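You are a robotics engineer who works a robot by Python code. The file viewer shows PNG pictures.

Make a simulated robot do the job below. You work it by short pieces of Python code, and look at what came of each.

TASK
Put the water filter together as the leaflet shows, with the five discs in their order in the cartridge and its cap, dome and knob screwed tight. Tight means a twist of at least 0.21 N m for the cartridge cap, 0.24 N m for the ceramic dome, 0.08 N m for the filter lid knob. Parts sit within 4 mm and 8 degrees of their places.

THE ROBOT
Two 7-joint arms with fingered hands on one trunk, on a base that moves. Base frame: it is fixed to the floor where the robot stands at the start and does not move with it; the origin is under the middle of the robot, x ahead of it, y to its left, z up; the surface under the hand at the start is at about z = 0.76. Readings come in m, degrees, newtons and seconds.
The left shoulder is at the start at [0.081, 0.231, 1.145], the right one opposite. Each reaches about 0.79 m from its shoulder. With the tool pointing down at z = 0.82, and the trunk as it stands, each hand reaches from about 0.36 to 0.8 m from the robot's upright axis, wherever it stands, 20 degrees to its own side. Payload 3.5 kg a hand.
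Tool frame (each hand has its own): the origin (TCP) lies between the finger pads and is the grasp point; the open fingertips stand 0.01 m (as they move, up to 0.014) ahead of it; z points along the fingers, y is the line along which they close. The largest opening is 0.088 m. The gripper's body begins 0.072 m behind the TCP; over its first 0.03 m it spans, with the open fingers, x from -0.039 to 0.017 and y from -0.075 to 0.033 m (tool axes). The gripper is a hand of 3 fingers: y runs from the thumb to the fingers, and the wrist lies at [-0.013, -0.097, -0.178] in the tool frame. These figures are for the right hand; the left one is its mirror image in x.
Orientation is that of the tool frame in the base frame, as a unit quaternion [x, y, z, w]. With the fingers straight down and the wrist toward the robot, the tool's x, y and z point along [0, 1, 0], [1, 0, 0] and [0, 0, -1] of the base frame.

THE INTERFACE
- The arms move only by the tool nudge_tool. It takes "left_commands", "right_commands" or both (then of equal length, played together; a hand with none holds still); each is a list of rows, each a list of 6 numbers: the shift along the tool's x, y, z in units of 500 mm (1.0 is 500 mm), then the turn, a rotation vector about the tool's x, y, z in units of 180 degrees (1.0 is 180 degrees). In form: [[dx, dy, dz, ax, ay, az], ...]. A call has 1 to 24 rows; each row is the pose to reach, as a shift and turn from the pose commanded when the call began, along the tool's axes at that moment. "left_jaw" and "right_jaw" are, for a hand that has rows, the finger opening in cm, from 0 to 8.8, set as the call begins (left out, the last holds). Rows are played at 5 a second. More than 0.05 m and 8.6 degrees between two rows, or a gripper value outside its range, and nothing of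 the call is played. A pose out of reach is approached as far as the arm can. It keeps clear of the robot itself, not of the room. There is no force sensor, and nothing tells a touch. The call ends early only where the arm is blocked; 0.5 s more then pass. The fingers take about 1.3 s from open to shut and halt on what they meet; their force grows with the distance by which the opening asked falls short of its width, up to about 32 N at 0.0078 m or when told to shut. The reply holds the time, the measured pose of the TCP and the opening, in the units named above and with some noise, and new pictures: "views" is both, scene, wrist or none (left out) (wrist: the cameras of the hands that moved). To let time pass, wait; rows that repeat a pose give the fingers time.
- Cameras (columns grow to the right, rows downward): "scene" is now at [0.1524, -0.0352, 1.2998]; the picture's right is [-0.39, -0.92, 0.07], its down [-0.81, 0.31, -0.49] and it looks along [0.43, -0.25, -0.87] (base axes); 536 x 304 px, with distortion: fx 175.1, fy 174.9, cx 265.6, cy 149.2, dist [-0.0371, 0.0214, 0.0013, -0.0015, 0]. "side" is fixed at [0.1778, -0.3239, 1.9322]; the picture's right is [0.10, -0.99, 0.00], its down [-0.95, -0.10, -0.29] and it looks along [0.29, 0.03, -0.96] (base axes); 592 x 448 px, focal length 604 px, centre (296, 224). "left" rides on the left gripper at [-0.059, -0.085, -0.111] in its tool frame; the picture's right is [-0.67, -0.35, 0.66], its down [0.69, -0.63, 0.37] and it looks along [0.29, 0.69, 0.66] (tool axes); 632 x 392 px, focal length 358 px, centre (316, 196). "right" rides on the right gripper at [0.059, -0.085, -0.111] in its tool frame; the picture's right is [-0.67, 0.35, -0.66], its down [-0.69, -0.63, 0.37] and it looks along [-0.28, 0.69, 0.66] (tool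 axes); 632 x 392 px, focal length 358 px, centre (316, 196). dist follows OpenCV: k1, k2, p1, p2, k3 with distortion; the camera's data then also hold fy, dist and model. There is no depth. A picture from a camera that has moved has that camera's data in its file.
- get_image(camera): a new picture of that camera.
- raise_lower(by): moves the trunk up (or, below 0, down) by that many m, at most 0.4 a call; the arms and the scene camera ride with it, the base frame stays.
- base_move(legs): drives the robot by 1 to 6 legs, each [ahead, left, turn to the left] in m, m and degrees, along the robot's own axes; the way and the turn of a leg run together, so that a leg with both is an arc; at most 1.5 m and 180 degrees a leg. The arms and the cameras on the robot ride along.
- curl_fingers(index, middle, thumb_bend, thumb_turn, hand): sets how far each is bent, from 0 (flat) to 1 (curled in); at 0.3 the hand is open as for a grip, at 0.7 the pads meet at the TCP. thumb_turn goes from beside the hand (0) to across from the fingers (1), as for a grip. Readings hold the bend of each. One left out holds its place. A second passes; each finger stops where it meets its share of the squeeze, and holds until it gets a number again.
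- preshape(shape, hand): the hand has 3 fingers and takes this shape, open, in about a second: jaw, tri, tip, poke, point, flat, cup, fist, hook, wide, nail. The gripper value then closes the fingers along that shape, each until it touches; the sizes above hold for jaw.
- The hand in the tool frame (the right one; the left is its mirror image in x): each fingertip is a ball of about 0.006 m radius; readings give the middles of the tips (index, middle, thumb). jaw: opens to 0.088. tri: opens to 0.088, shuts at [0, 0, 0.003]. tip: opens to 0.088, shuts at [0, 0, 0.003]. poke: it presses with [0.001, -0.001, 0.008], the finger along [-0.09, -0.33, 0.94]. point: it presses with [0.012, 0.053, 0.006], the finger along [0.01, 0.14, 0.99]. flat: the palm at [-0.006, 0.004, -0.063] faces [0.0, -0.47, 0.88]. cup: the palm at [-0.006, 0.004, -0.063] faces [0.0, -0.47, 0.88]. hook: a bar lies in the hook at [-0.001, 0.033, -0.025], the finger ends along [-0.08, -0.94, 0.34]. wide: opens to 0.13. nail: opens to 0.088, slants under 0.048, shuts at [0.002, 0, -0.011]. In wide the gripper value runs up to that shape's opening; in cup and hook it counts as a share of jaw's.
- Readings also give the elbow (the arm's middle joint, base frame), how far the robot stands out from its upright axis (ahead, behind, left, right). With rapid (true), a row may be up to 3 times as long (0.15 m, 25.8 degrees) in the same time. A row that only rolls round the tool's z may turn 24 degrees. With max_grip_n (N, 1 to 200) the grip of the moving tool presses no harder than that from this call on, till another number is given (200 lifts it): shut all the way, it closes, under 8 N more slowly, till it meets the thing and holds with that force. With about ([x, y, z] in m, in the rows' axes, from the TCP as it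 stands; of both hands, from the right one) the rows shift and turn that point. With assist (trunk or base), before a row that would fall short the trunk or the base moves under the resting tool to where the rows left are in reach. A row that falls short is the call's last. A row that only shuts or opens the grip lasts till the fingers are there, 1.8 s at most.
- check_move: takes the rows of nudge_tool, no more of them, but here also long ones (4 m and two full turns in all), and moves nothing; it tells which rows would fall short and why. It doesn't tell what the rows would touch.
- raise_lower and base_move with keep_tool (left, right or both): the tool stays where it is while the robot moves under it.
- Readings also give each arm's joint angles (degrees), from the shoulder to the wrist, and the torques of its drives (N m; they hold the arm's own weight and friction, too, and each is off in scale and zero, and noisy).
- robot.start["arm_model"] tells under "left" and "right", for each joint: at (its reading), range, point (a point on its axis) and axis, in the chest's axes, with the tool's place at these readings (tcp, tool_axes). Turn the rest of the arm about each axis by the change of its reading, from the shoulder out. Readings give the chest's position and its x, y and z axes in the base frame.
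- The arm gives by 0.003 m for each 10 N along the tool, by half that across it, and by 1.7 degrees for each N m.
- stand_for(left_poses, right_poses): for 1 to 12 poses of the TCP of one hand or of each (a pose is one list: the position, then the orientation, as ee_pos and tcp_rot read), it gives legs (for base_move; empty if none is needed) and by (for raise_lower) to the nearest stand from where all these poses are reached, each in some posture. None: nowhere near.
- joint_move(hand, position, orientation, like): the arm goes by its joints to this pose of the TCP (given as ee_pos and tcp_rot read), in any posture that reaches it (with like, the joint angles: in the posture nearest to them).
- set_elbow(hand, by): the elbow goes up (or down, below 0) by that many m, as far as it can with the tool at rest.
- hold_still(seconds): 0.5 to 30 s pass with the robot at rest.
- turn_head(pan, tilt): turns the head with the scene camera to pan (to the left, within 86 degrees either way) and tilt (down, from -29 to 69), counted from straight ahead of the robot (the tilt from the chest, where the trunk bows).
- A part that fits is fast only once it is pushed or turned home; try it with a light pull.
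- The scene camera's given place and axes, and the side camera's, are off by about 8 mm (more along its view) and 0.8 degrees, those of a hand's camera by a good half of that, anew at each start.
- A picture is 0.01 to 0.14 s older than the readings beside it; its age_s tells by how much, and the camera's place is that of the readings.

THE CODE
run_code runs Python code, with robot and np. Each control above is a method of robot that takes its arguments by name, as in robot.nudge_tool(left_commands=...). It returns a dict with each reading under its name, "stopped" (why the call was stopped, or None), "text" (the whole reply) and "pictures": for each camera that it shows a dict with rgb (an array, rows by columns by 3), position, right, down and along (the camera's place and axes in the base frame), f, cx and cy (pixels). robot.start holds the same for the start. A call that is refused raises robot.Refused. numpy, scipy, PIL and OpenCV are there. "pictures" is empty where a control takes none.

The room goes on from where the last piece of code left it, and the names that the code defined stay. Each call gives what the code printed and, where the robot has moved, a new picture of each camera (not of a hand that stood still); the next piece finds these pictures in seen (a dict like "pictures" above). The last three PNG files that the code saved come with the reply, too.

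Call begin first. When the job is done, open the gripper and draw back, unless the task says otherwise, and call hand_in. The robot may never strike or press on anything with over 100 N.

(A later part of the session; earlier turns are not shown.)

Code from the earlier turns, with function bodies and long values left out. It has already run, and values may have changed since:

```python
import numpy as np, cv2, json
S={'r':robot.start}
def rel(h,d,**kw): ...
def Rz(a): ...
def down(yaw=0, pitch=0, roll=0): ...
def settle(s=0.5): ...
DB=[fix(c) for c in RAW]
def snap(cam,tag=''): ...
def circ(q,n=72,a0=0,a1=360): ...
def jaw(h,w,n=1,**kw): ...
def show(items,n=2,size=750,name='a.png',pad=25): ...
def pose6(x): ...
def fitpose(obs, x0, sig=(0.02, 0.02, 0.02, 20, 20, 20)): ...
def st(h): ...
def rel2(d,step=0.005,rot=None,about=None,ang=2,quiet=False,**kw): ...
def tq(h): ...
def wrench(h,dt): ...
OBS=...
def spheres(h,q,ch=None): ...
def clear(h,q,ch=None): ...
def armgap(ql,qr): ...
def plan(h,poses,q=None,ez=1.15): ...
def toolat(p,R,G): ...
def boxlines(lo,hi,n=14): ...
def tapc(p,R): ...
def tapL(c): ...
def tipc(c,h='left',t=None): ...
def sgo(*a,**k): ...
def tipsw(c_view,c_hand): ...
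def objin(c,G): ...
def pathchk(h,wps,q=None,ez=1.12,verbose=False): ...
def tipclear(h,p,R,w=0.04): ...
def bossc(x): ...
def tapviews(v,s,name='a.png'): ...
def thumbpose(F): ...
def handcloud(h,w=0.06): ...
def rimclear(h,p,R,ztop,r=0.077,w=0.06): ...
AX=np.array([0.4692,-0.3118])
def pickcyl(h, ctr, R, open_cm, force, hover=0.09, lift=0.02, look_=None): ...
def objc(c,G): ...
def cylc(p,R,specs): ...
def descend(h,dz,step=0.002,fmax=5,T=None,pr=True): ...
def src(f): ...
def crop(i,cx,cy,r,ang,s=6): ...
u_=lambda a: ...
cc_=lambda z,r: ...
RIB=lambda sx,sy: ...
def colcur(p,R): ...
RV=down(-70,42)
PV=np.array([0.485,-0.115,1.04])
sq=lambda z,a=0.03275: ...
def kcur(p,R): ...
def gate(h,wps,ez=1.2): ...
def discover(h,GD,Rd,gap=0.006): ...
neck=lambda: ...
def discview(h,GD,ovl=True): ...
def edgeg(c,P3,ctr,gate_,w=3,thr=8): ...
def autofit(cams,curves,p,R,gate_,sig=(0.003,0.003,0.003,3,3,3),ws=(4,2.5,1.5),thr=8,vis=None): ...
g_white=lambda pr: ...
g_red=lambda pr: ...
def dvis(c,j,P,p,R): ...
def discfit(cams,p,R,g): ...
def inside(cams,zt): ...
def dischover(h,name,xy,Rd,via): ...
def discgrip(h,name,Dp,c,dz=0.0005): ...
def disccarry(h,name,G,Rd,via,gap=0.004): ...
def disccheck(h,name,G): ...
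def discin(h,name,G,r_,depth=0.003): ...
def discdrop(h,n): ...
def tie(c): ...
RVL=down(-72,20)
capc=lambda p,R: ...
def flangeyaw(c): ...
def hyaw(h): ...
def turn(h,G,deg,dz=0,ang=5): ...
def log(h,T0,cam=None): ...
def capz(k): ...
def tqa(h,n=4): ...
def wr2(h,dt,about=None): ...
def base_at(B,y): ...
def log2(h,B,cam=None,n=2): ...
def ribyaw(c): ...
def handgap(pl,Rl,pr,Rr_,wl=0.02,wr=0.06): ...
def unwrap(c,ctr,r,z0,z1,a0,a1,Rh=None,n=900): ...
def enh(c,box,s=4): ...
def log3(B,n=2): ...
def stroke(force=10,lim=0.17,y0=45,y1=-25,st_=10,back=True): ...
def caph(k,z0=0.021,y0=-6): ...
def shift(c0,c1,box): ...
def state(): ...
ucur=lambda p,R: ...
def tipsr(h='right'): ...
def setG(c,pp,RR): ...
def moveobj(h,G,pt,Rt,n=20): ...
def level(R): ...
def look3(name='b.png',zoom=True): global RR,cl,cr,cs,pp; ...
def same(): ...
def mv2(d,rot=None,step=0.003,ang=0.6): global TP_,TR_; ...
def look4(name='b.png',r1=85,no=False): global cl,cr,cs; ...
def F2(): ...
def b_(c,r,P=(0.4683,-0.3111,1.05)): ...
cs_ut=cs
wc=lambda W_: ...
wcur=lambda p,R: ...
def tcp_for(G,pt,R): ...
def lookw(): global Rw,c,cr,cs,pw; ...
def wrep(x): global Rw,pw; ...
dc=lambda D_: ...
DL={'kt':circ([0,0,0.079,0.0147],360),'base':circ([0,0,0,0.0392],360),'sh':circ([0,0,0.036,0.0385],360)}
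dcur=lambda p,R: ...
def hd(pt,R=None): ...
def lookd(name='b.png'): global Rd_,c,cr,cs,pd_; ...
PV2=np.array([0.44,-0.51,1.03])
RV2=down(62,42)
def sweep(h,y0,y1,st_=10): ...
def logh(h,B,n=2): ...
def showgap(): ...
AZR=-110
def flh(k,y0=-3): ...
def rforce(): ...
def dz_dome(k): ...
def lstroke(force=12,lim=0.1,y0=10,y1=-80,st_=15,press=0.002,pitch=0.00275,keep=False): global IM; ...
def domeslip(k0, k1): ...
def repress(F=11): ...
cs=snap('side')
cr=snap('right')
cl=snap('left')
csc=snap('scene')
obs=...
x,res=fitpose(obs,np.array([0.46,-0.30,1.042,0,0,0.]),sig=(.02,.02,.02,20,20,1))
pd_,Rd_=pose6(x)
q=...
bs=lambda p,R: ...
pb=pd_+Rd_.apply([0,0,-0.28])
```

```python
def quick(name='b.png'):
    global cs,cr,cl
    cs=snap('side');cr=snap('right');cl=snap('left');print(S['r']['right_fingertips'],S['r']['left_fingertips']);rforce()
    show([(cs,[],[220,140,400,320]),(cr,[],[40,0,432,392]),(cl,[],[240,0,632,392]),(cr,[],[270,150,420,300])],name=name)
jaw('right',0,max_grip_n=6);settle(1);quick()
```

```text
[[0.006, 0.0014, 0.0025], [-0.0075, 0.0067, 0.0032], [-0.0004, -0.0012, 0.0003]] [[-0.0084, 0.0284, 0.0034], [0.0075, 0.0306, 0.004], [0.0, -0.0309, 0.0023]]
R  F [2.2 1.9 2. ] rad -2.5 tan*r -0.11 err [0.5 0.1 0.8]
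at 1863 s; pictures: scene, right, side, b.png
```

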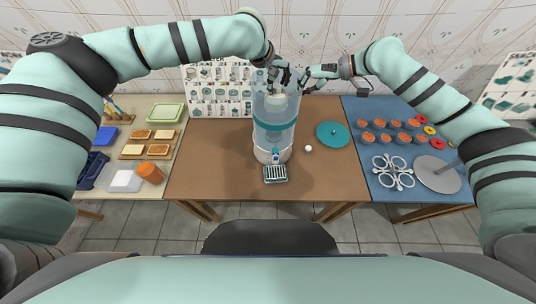

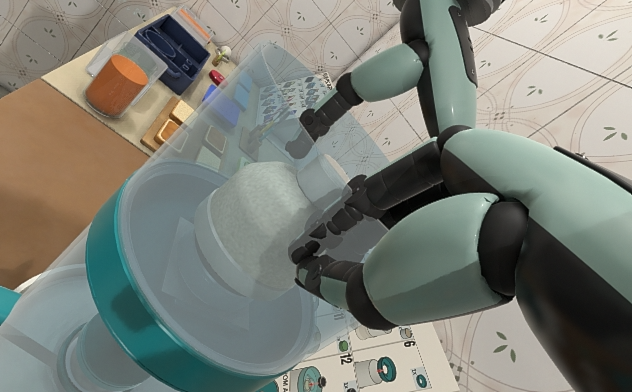

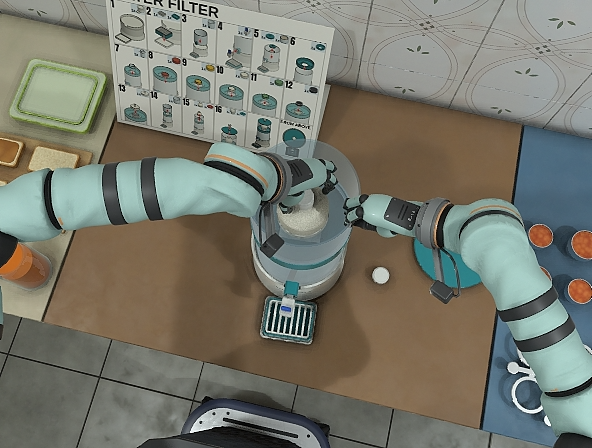

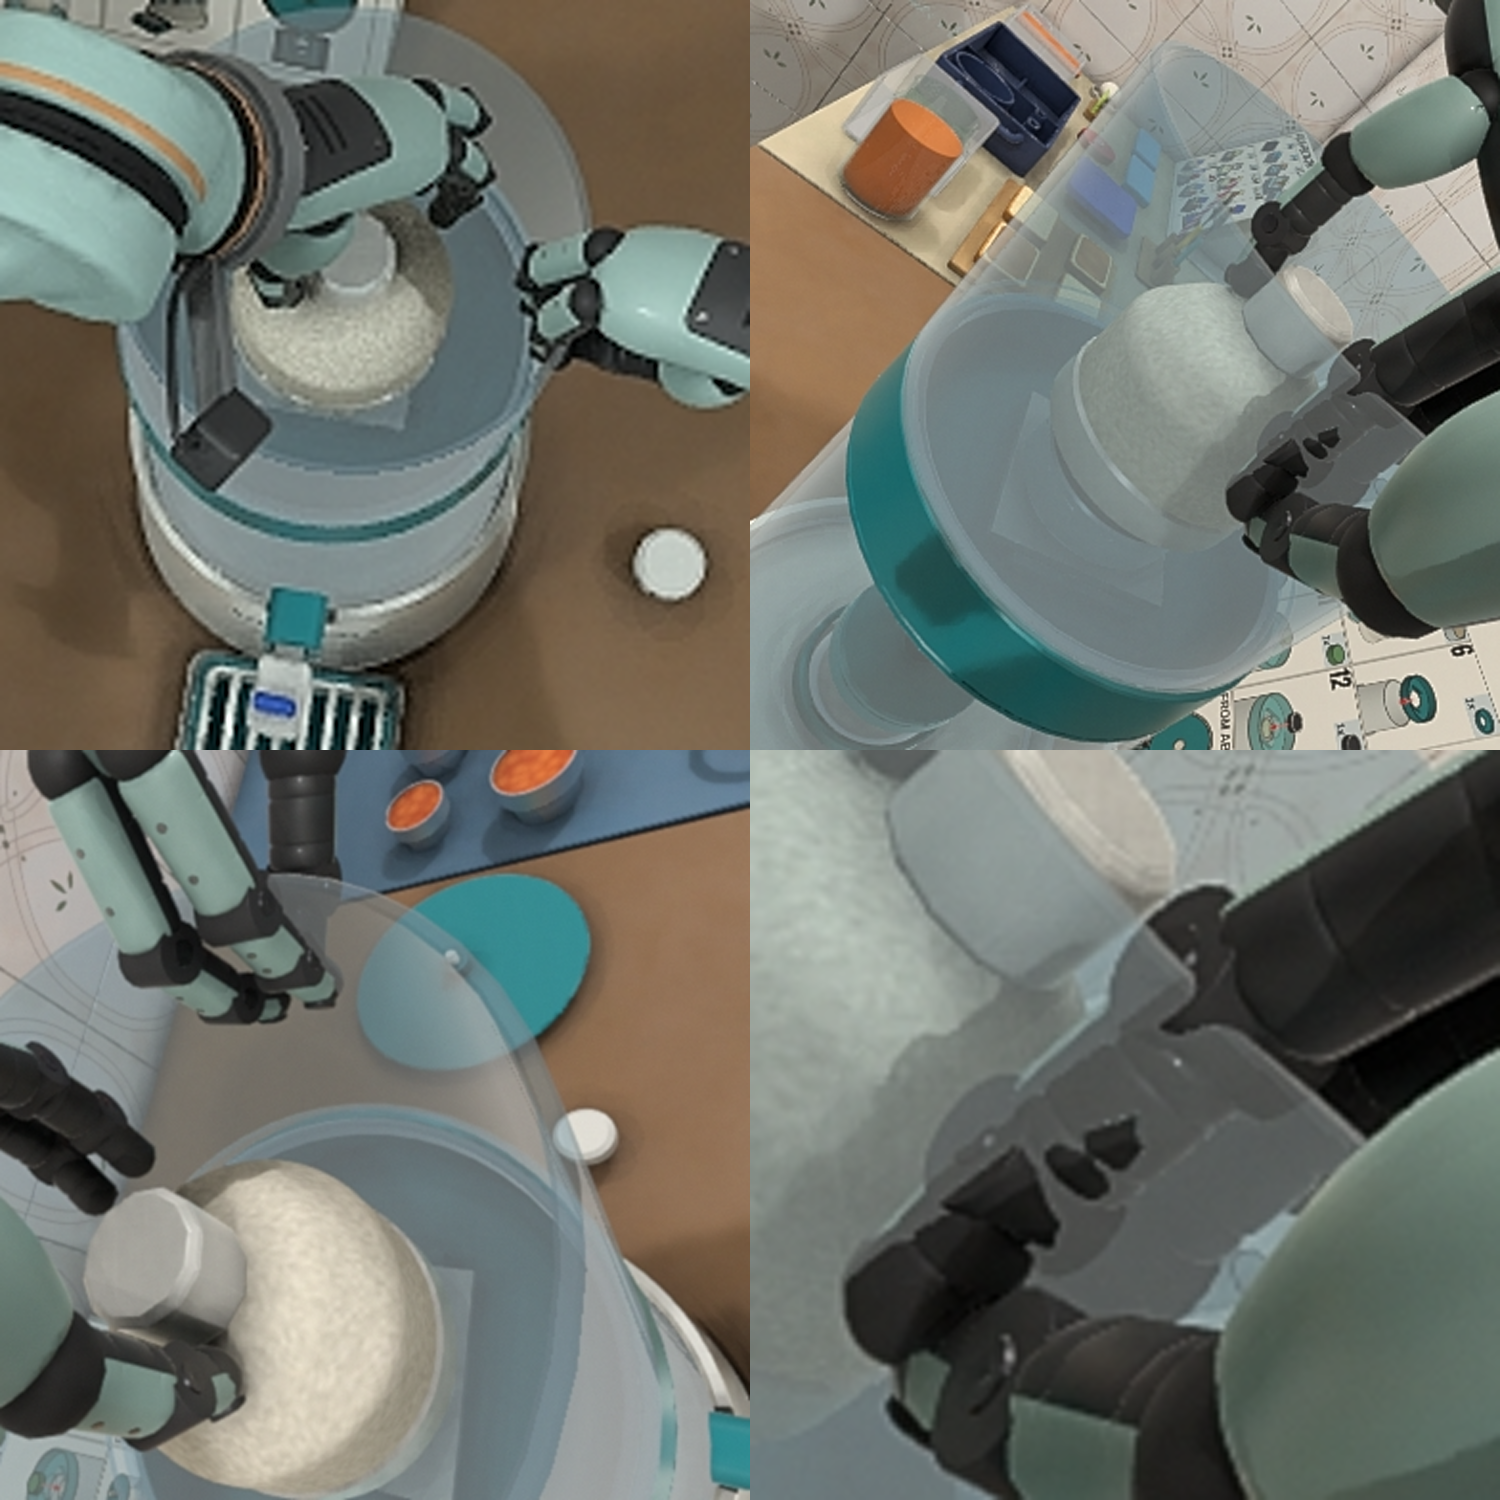

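```python
jaw('right',1.6);settle(1);quick()
```

```text
[[0.0081, 0.0139, 0.0021], [-0.007, 0.0147, 0.0044], [0.0003, -0.0146, 0.0028]] [[-0.0084, 0.0284, 0.0034], [0.0075, 0.0306, 0.004], [0.0, -0.0309, 0.0023]]
R  F [ 1.  -0.3 -0.2] rad -0.1 tan*r -0.08 err [-0.7 -1.3 -1.6]
at 1866 s; pictures: scene, right, side, b.png
```

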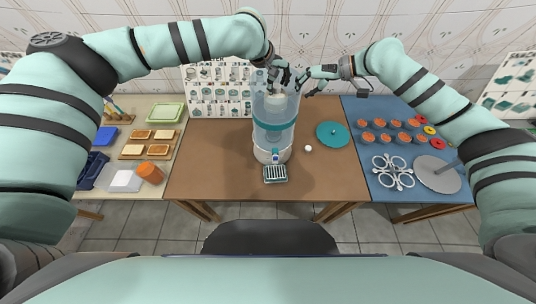

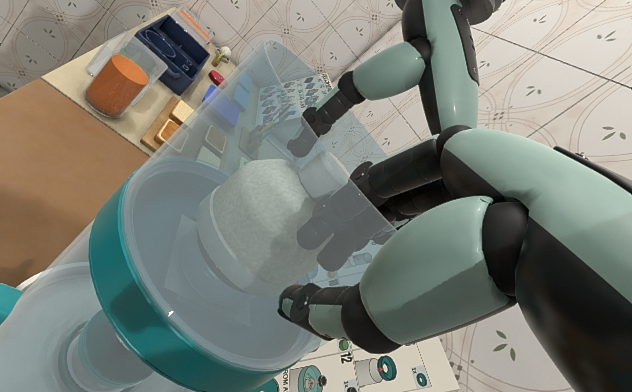

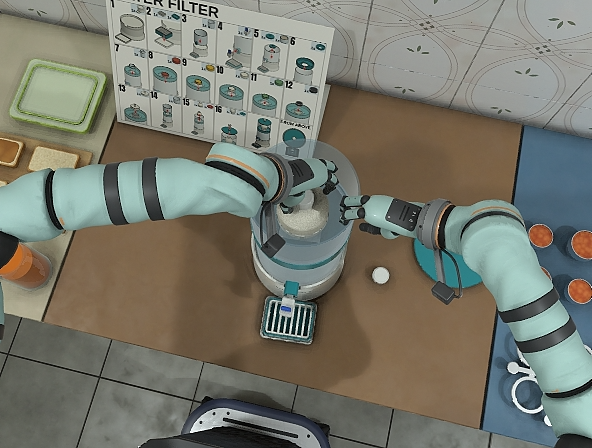

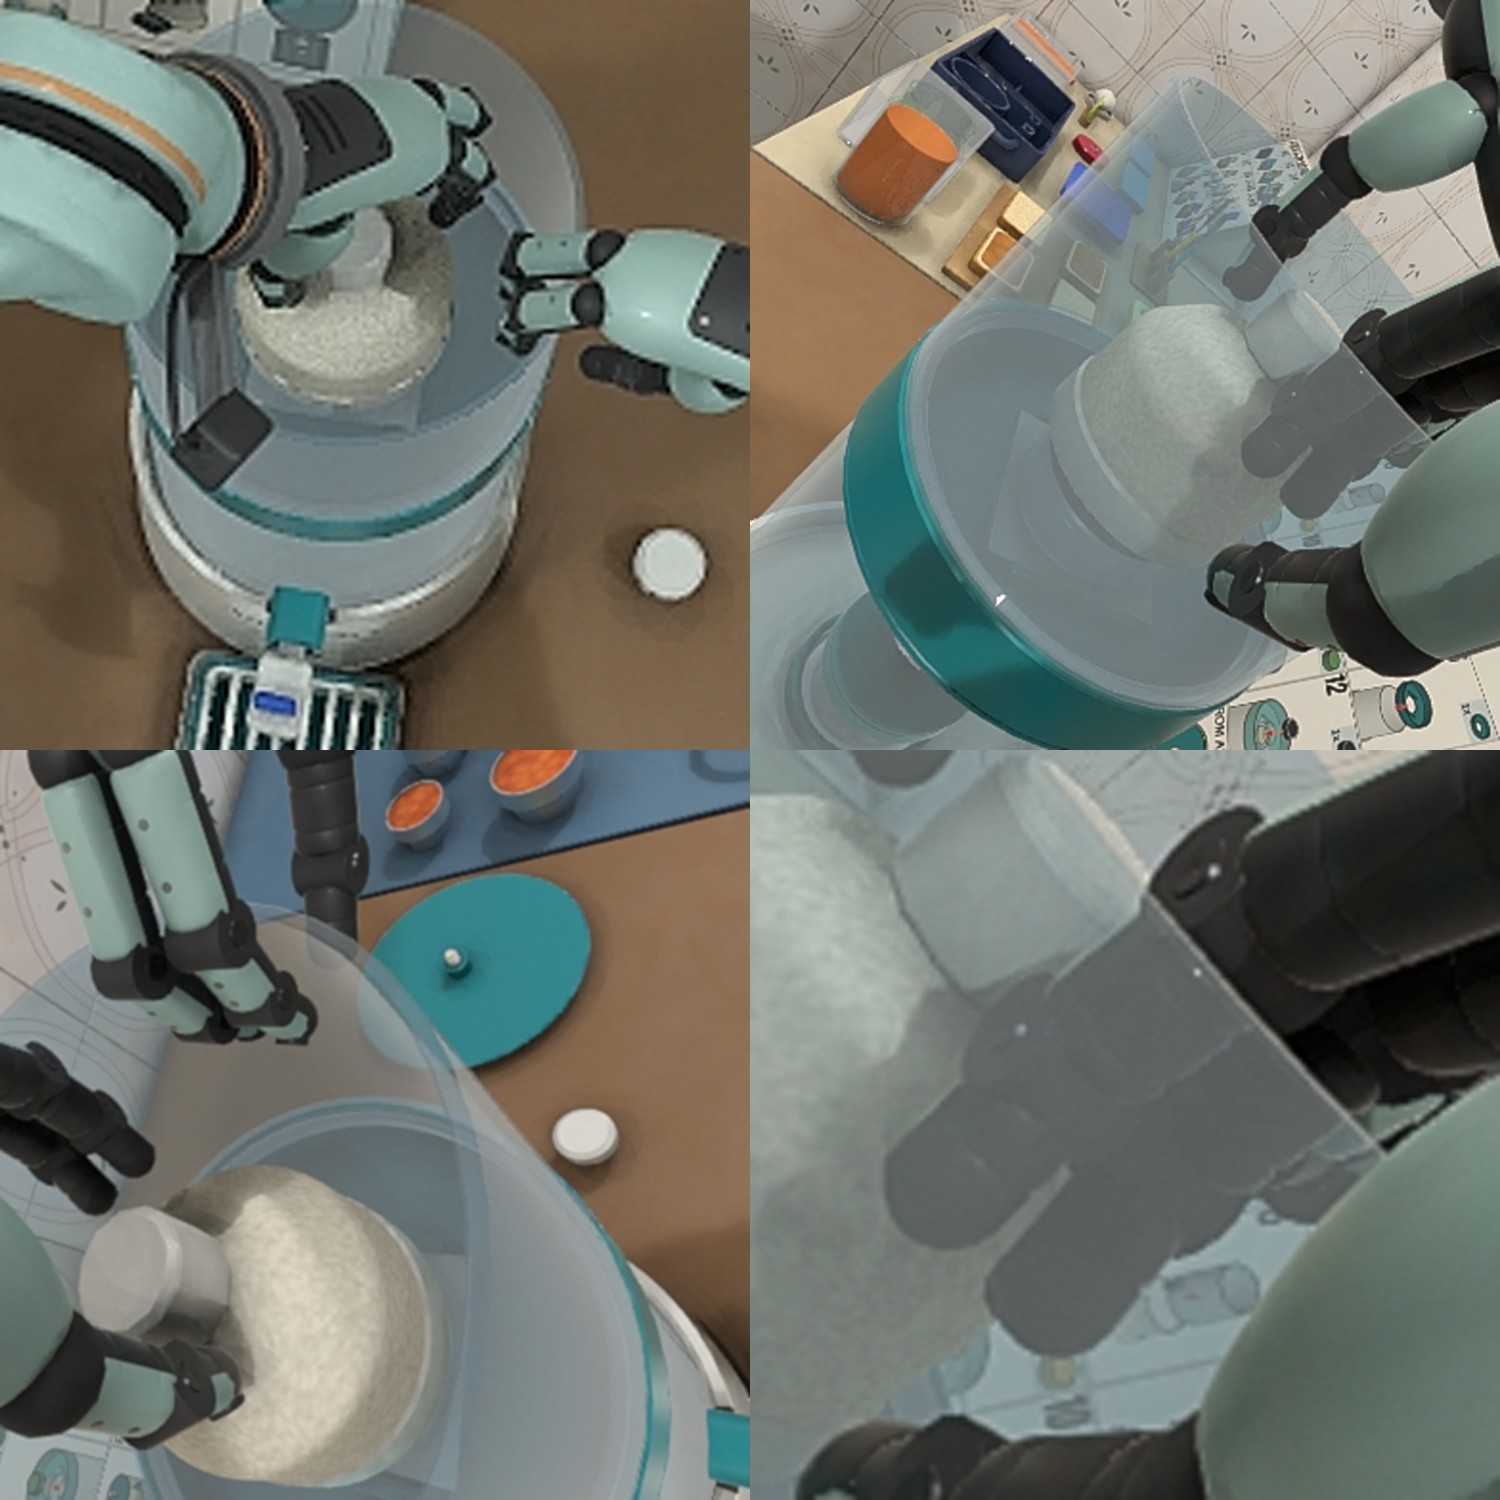

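```python
jaw('right',2.6)
rel('right',u_(AZR)*-0.002+[0,0,0.07],step=0.01);
sgo('right',(0.42,-0.49,1.18),down(66,28),cmin=0)
rel('left',[0,0.003,0.075],step=0.012)
OBS['filter'][3]=1.14;OBS['filter'][1]=-0.303
gate('left',[(np.array([0.47,-0.13,1.19]),RVL),(PV+[0,0.01,0],RV)],ez=1.2);sgo('left',(0.47,-0.13,1.19),RVL,cmin=0)
settle();cs=snap('side');cl_hi=snap('left');cr_hi=snap('right')
sgo('left',PV+[0,0.01,0],RV);gate('right',[(PV2,RV2)],ez=1.15);sgo('right',PV2,RV2);settle()
cl=snap('left');cr=snap('right')
show([(cs_ut,[],[210,130,410,350]),(cs,[],[210,130,410,350]),(cr,[],[0,0,392,392]),(cl,[],[240,0,632,392])],name='b.png')
show([(cr_hi,[],[0,0,392,392]),(cl_hi,[],[240,0,632,392])],name='c.png')
```

```text
right p [ 0.4432 -0.3814  1.175 ] err [-0.3 -0.5 -1.4] [-0.2 -0.1 -0. ] w 0.0247 elb [ 0.16 -0.68  1.22]
right p [ 0.4185 -0.4911  1.1784] err [-1.5 -1.1 -1.6] [-0.1 -0.1  0.2] w 0.0247 elb [ 0.09 -0.72  1.21]
left p [ 0.4688 -0.3077  1.1877] err [-1.5  0.3  3.5] [ 0.4 -0.1  0.2] w 0.0475 elb [0.32 0.04 1.34]
left gate err 0.0 j4 91 101 end [ 37.  61. -45.  91. 160. -37. -78.]
left p [ 0.4685 -0.1287  1.1945] err [-1.5  1.3  4.5] [-0.1 -0.2  0. ] w 0.0472 elb [0.24 0.22 1.27]
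left p [ 0.4846 -0.1052  1.0424] err [-0.4 -0.2  2.4] [-0.  0. -0.] w 0.0472 elb [0.18 0.21 1.11]
right gate err 0.0 j4 77 91 end [ 34.  56. -32.  77. 160. -62. -70.]
right p [ 0.4406 -0.5115  1.0279] err [ 0.6 -1.5 -2.1] [-0.2  0.3  0.2] w 0.0247 elb [ 0.07 -0.68  1.09]
at 1883 s; pictures: scene, right, left, side, b.png, c.png
```

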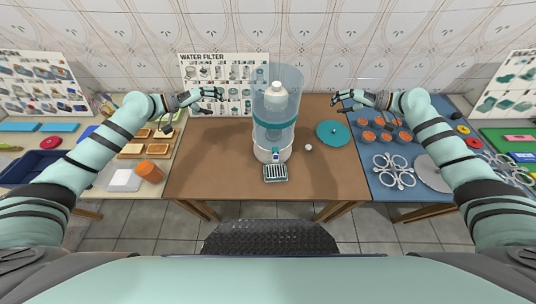

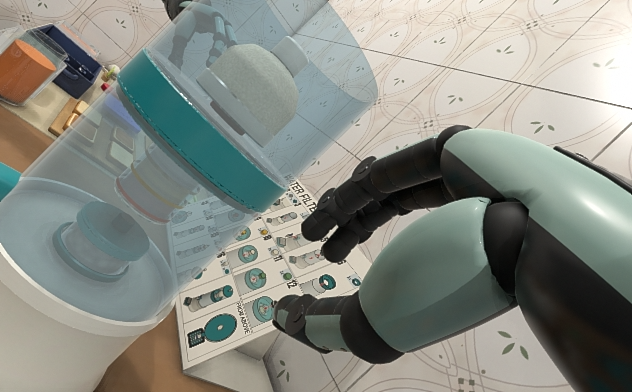

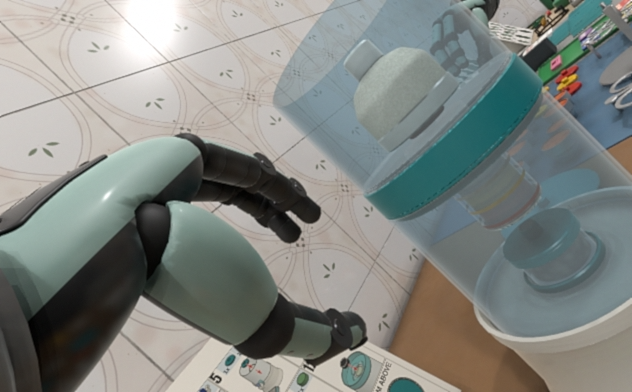

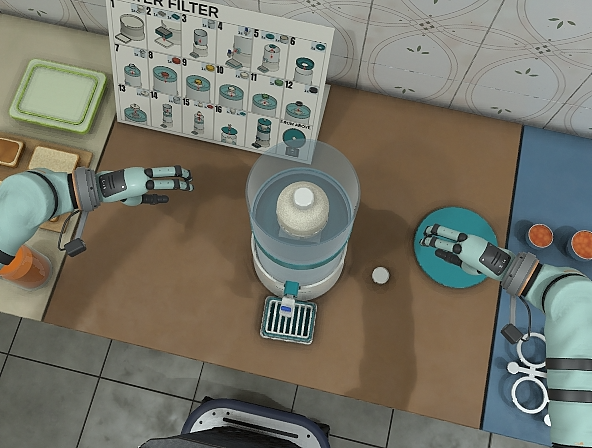

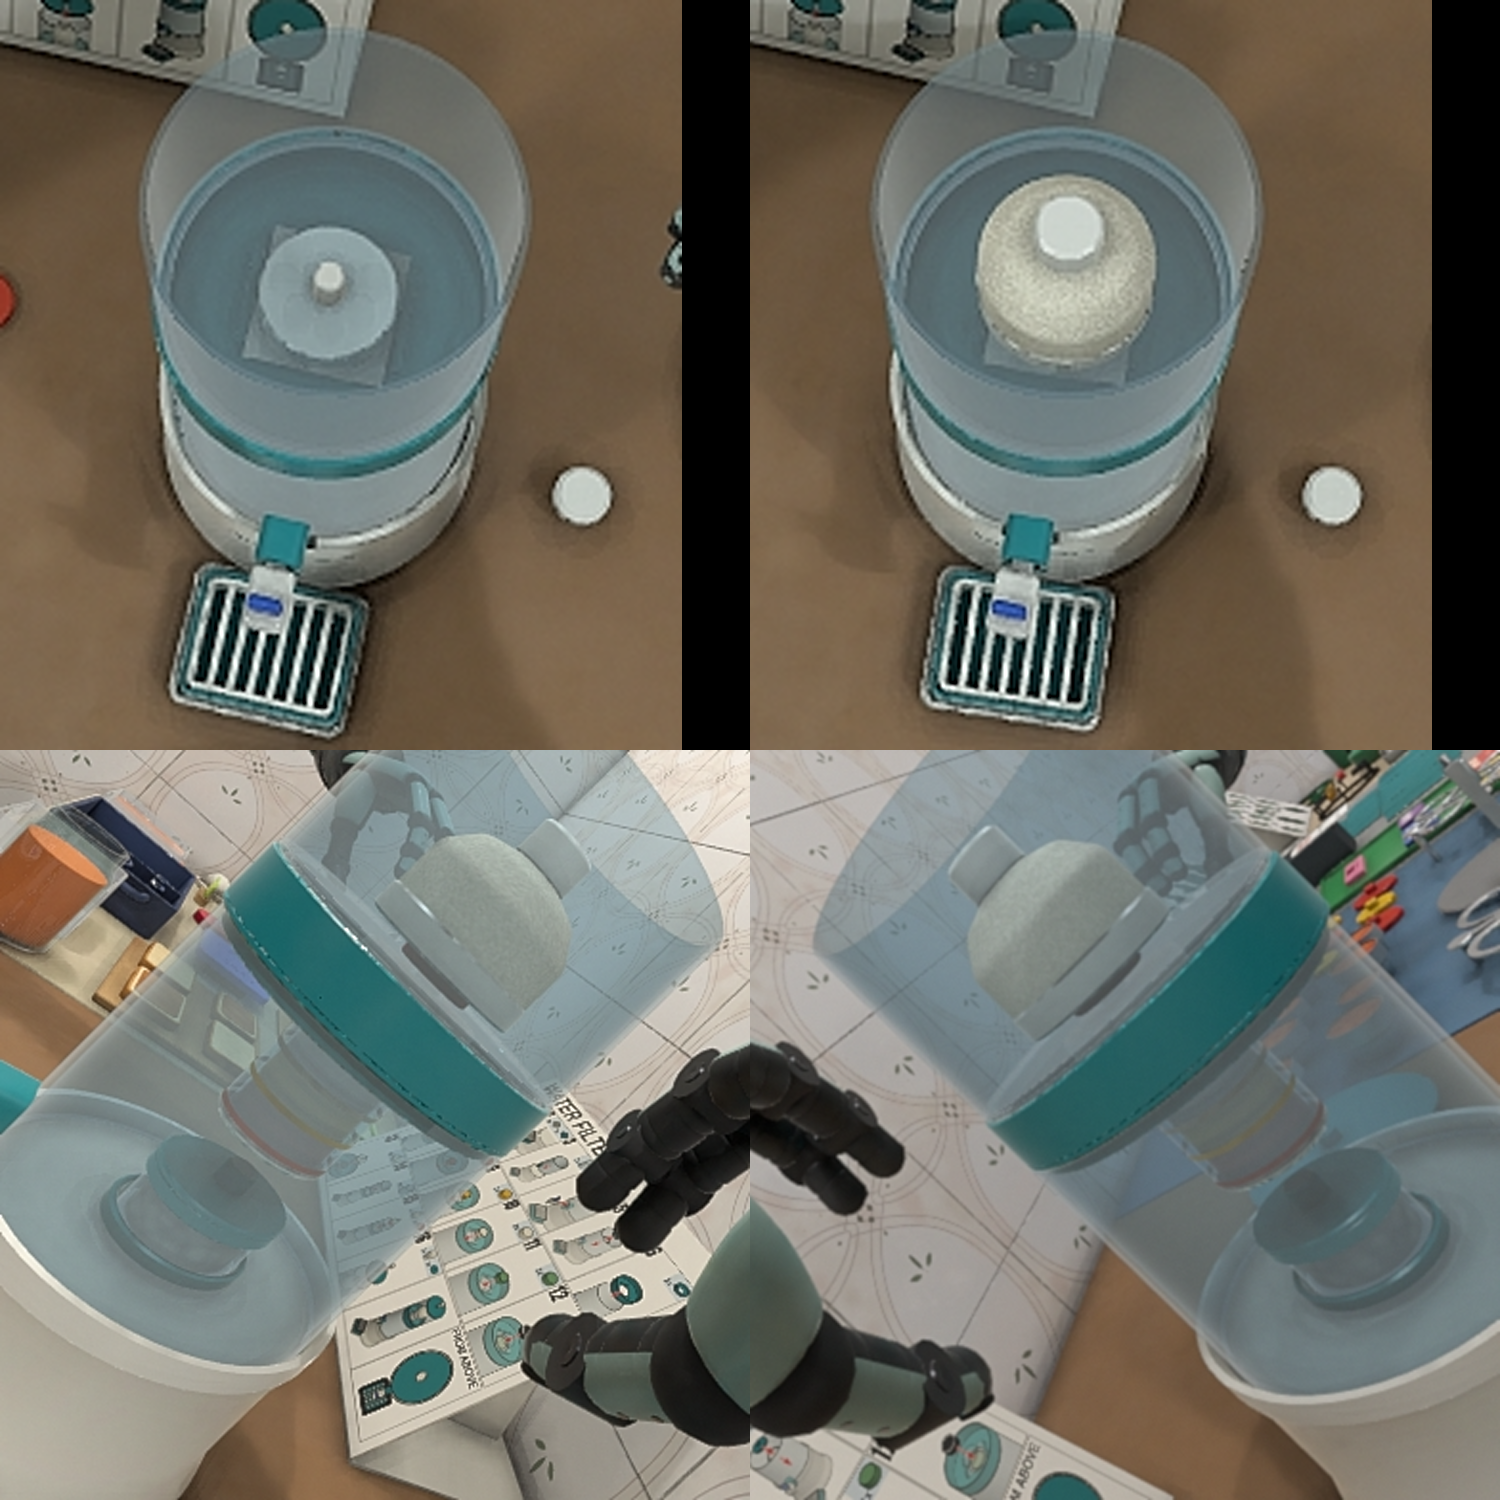

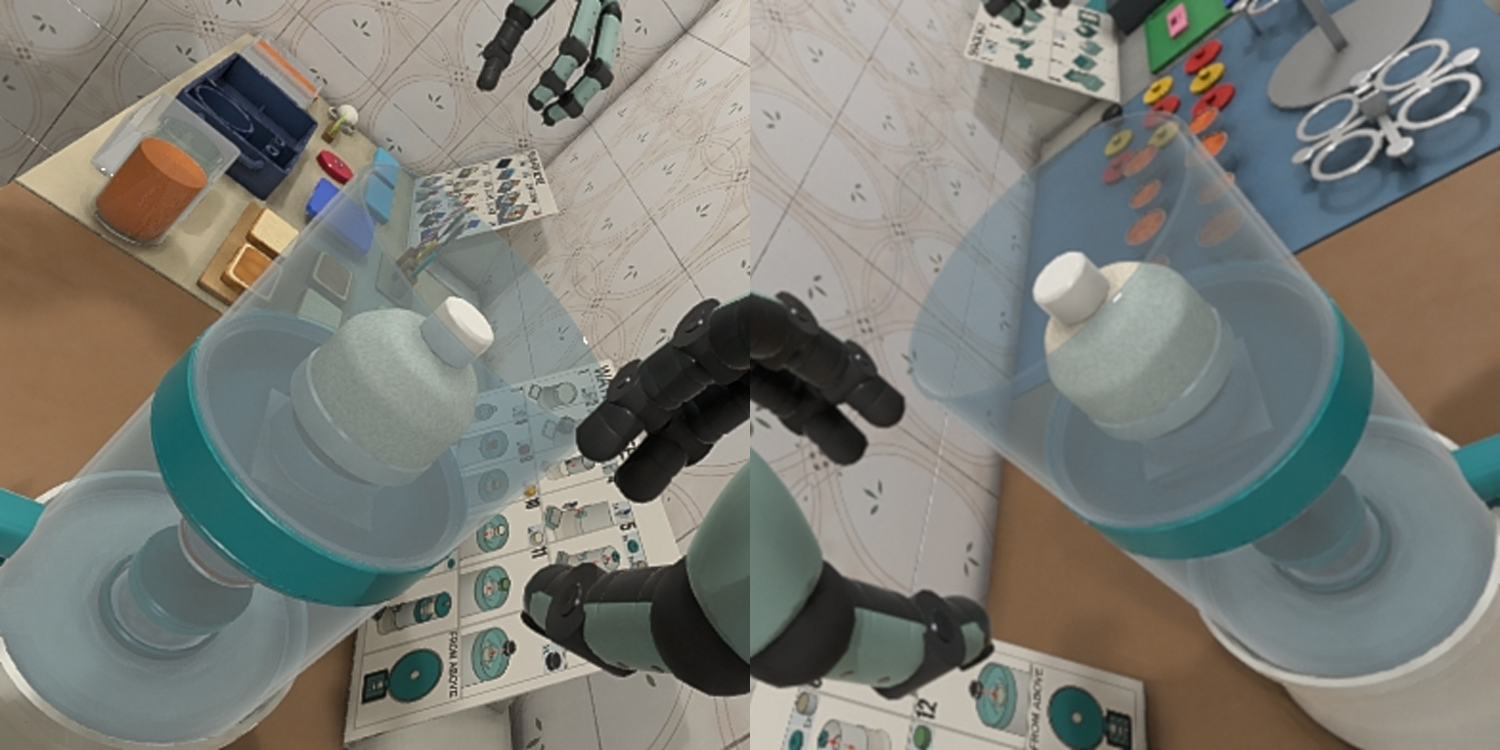

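```python
gT=lambda pr:pr[:,1]-pr[:,0]
near=lambda lim:(lambda c,j,P,pp,RR:(P-pp)[:2]@((c['position']-pp)[:2]/np.linalg.norm((c['position']-pp)[:2]))>lim)
def rings(cams,p0):
    a=autofit(cams,[circ([0,0,0,0.0806],120)],np.r_[p0,1.002],Rz(0),gT,sig=(.004,.004,.003,2,2,.01),ws=(6,3,2),thr=8,vis=near(0.02))
    print('collar bottom',a[0],a[1].apply([0,0,1]),a[3],a[4]);return a
a=rings([cs,cr_hi,cl_hi],[0.467,-0.303])
cr_old=[k for k in DB if k['cam']=='right' and np.linalg.norm(k['tool'][0]-PV2)<0.01]
print(len(cr_old))
co=cr_old[-2]
cu=lambda p:[circ([p[0],p[1],z,0.0806],90) for z in (1.002,1.0312)]+[circ([p[0],p[1],1.139,0.0795],90)]
show([(co,cu([0.467,-0.311]),[90,20,320,250]),(cr,cu(a[0]),[90,20,320,250]),(cl,cu(a[0]),[340,20,570,250]),(cs,cu(a[0]),[220,130,380,290])],name='b.png')
show([(cs_ut,[],[265,275,315,325]),(cs,[],[265,275,315,325]),(co,[],[30,170,180,320]),(cr,[],[30,170,180,320])],name='c.png')
show([(cr,[],[180,60,280,160]),(cl,[],[370,60,470,160]),(cl,[],[455,140,615,300]),(cr,[],[100,130,210,240])],name='d.png')
```

```text
collar bottom [ 0.4678 -0.3033  1.0027] [-0.0123 -0.019   0.9997] [34, 51, 50] 0.31
9
at 1883 s; pictures: b.png, c.png, d.png
```

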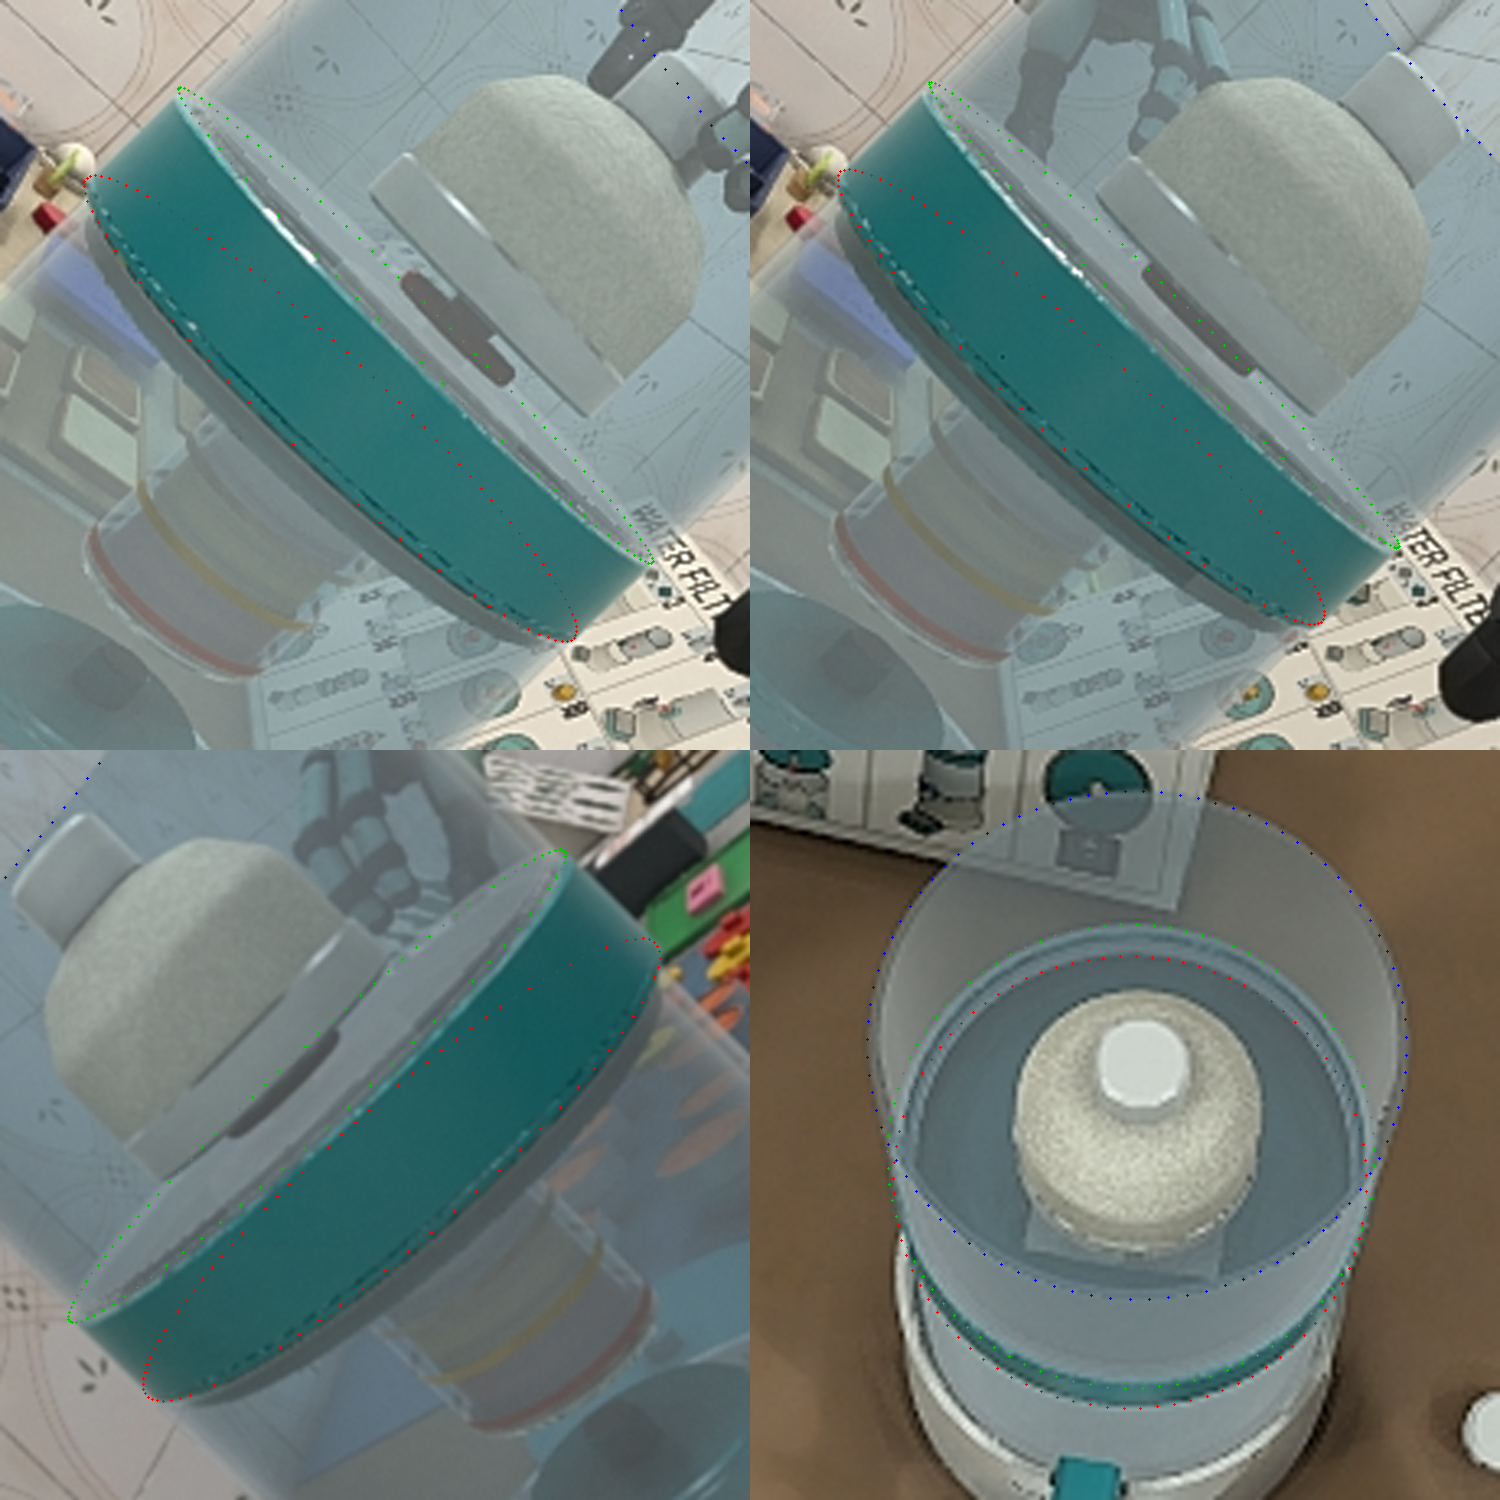

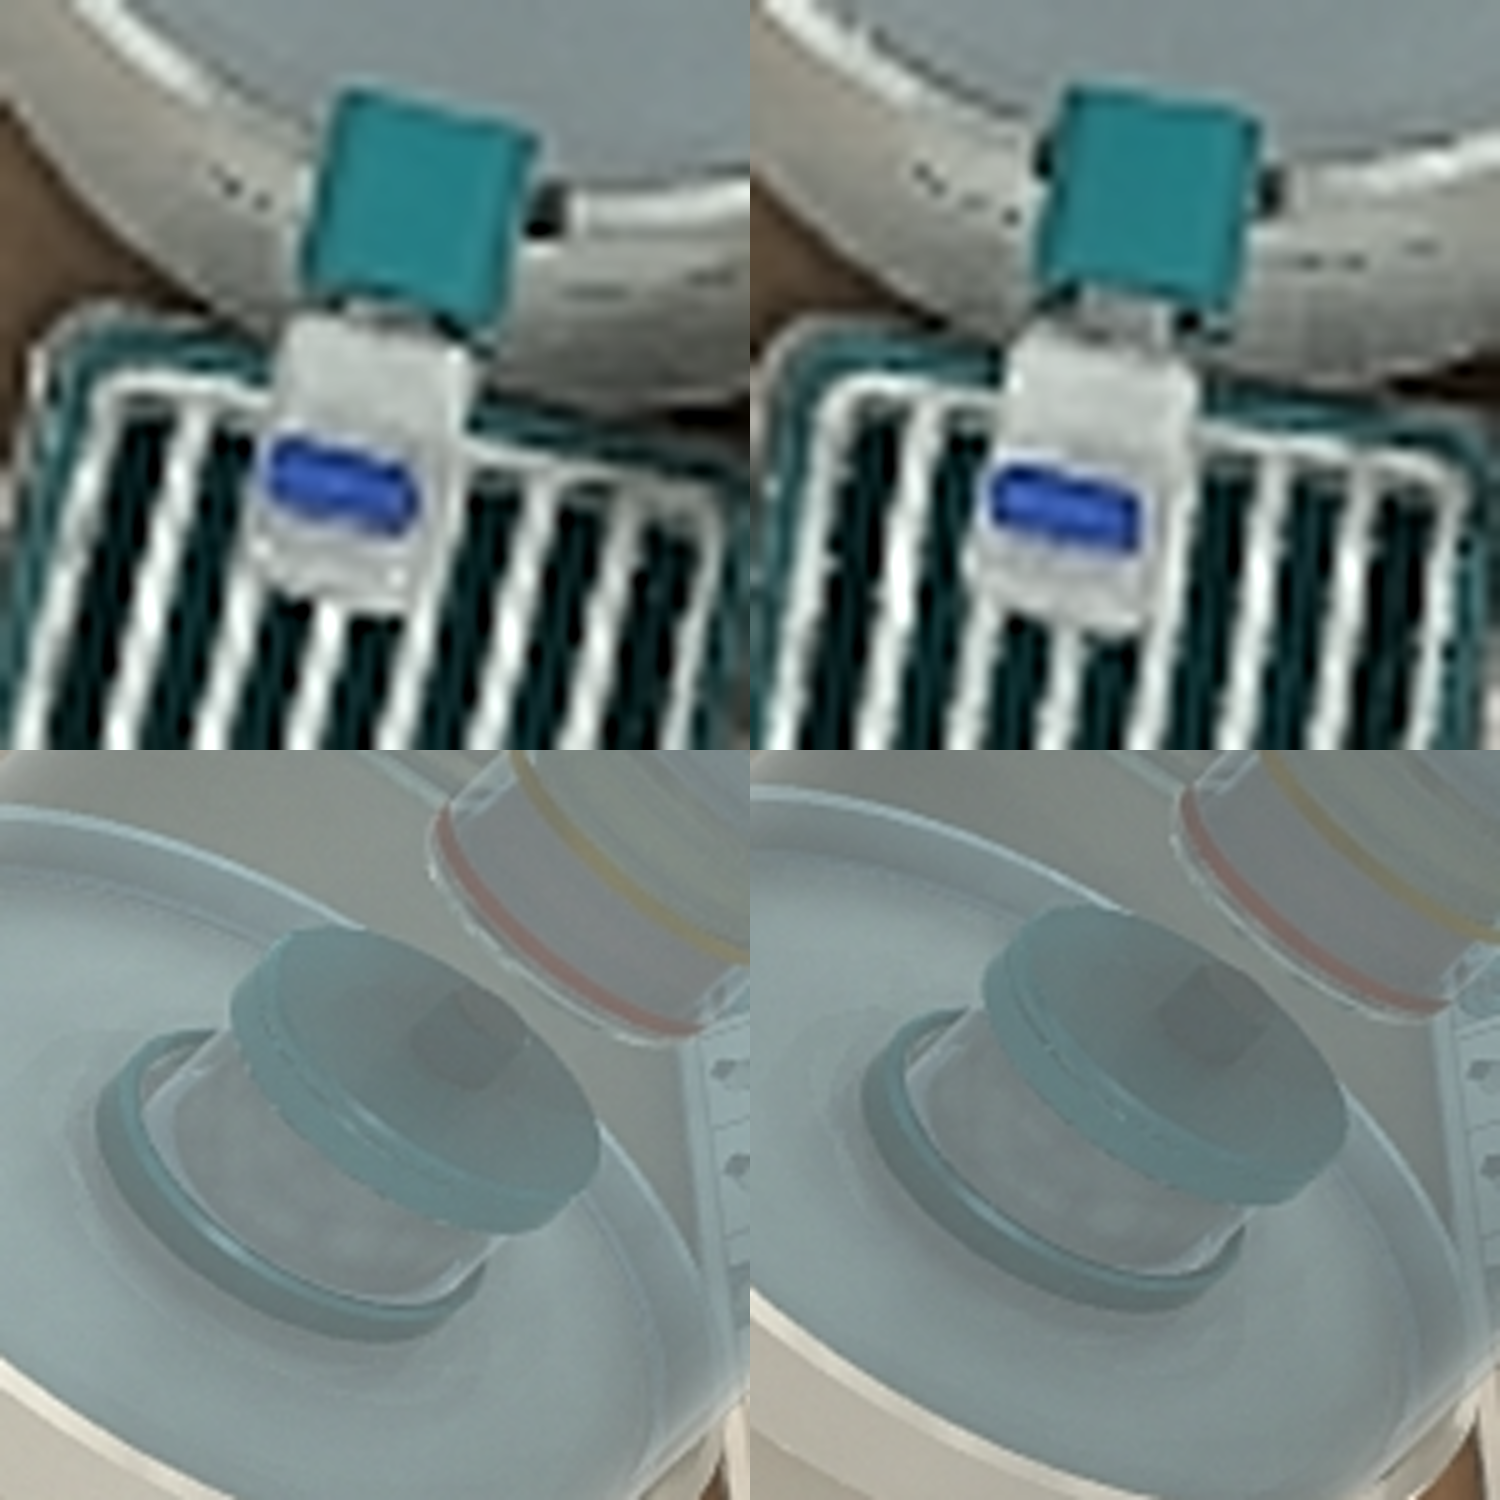

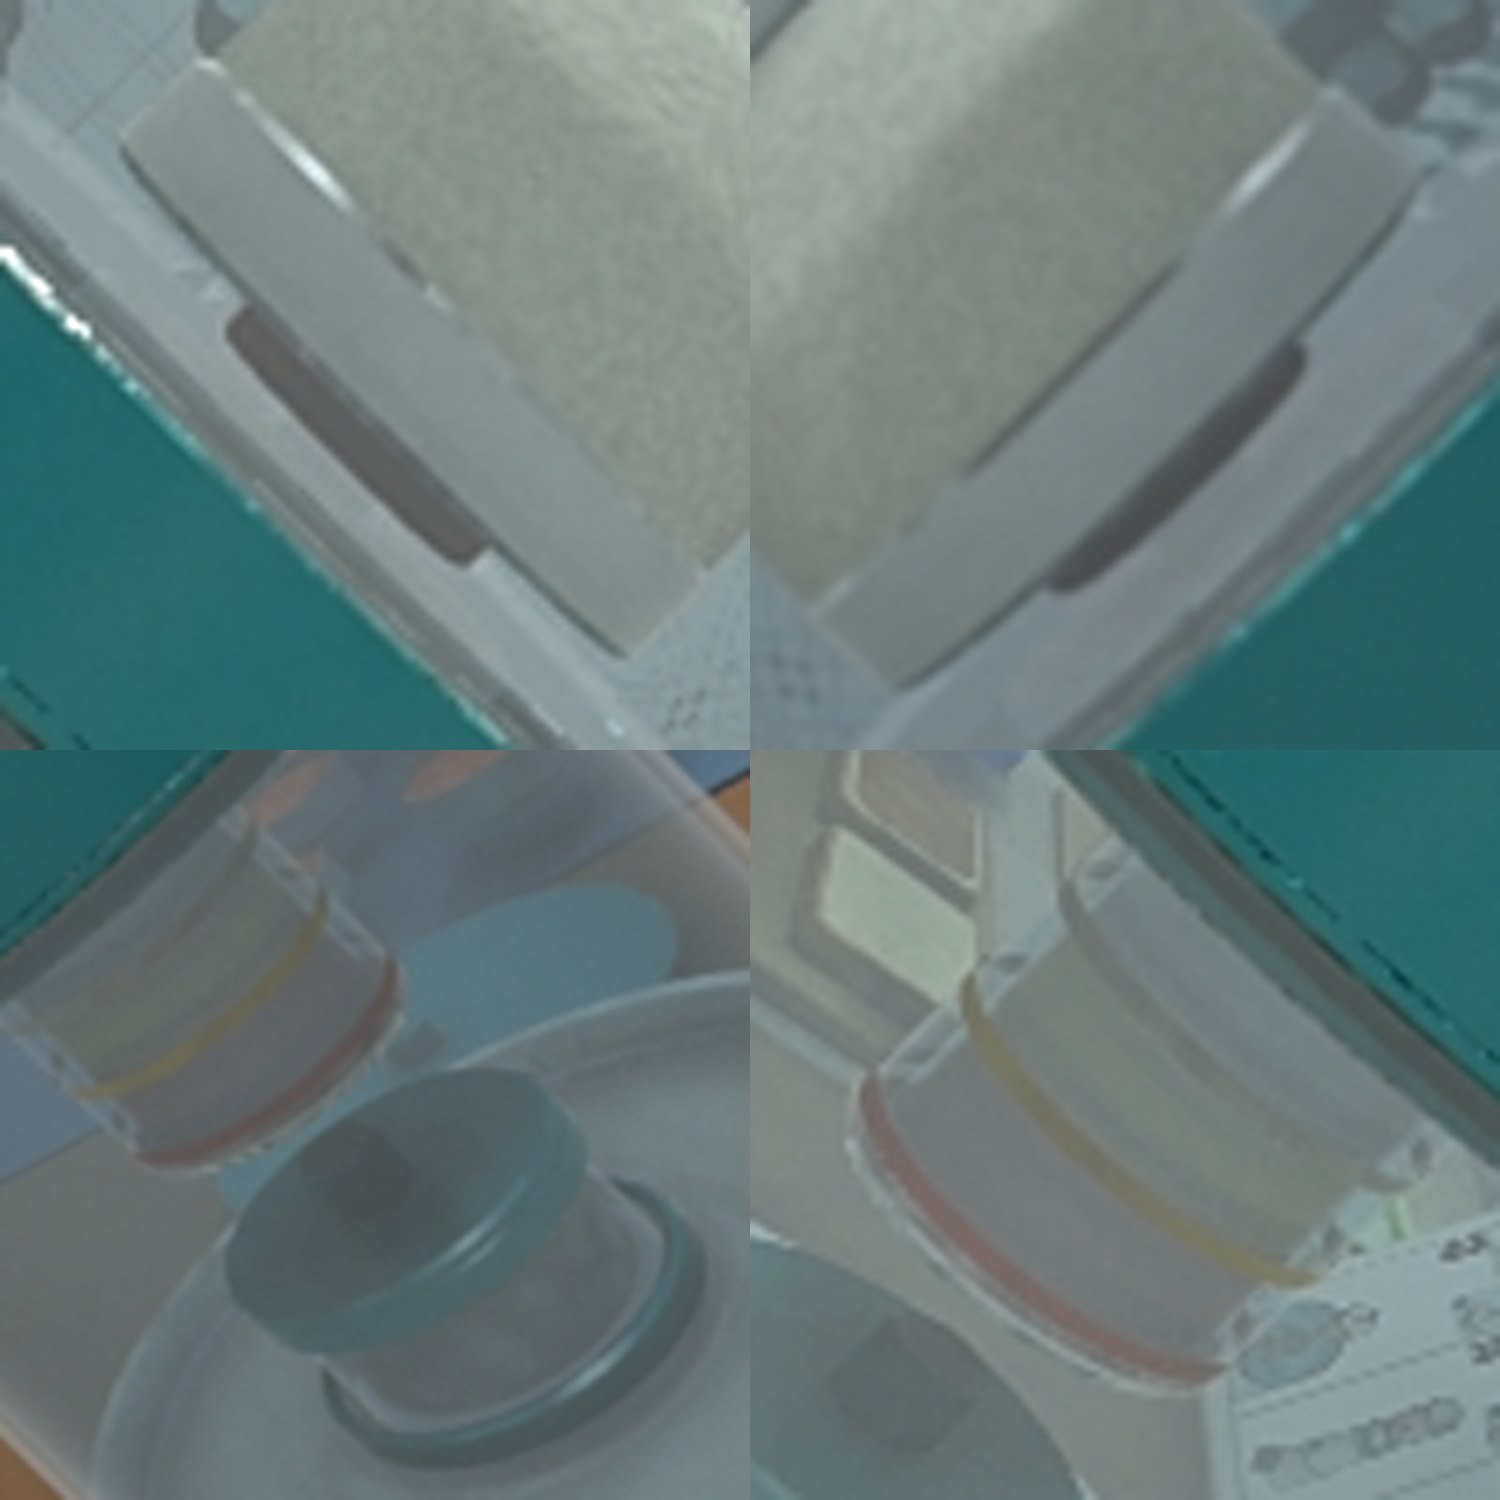

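```python
show([(cs_ut,[],[245,215,365,350]),(cs,[],[245,215,365,350])],name='b.png',size=750)
gW=lambda pr:pr[:,2]
for k,p0 in ((cs_ut,AX),(cs,[0.4695,-0.301])):
    q=autofit([k],[circ([0,0,0,0.0876],180)],np.r_[p0,0.868],Rz(0),gW,sig=(.004,.004,.00001,.01,.01,.01),ws=(4,2.5,1.5),thr=10,vis=near(-0.01));print('base rim',q[0],q[3],q[4])
for k,p0 in ((cs_ut,[0.467,-0.311]),(cs,[0.4678,-0.3033])):
    q=autofit([k],[circ([0,0,0,0.0806],180)],np.r_[p0,1.002],Rz(0),gT,sig=(.004,.004,.00001,.01,.01,.01),ws=(4,2.5,1.5),thr=8,vis=near(0.0));print('collar',q[0],q[3],q[4])
for k,p0 in ((cs_ut,[0.467,-0.311]),(cs,[0.4678,-0.3033])):
    q=autofit([k],[circ([0,0,0,0.0795],120)],np.r_[p0,1.1392],Rz(0),lambda pr:pr[:,2]-pr[:,0],sig=(.003,.003,.00001,.01,.01,.01),ws=(5,3,2),thr=4);print('top rim',q[0],q[3],q[4])
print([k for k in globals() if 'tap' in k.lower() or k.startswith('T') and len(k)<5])
```

```text
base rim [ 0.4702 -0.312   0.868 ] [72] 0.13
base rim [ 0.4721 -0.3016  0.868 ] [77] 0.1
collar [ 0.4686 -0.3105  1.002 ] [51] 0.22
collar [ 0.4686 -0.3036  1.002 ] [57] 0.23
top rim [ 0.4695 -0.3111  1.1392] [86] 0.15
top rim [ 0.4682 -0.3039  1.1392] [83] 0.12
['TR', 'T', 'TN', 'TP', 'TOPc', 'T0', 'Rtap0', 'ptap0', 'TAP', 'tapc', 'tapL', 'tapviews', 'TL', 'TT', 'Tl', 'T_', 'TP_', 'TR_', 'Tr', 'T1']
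at 1883 s; pictures: b.png
```

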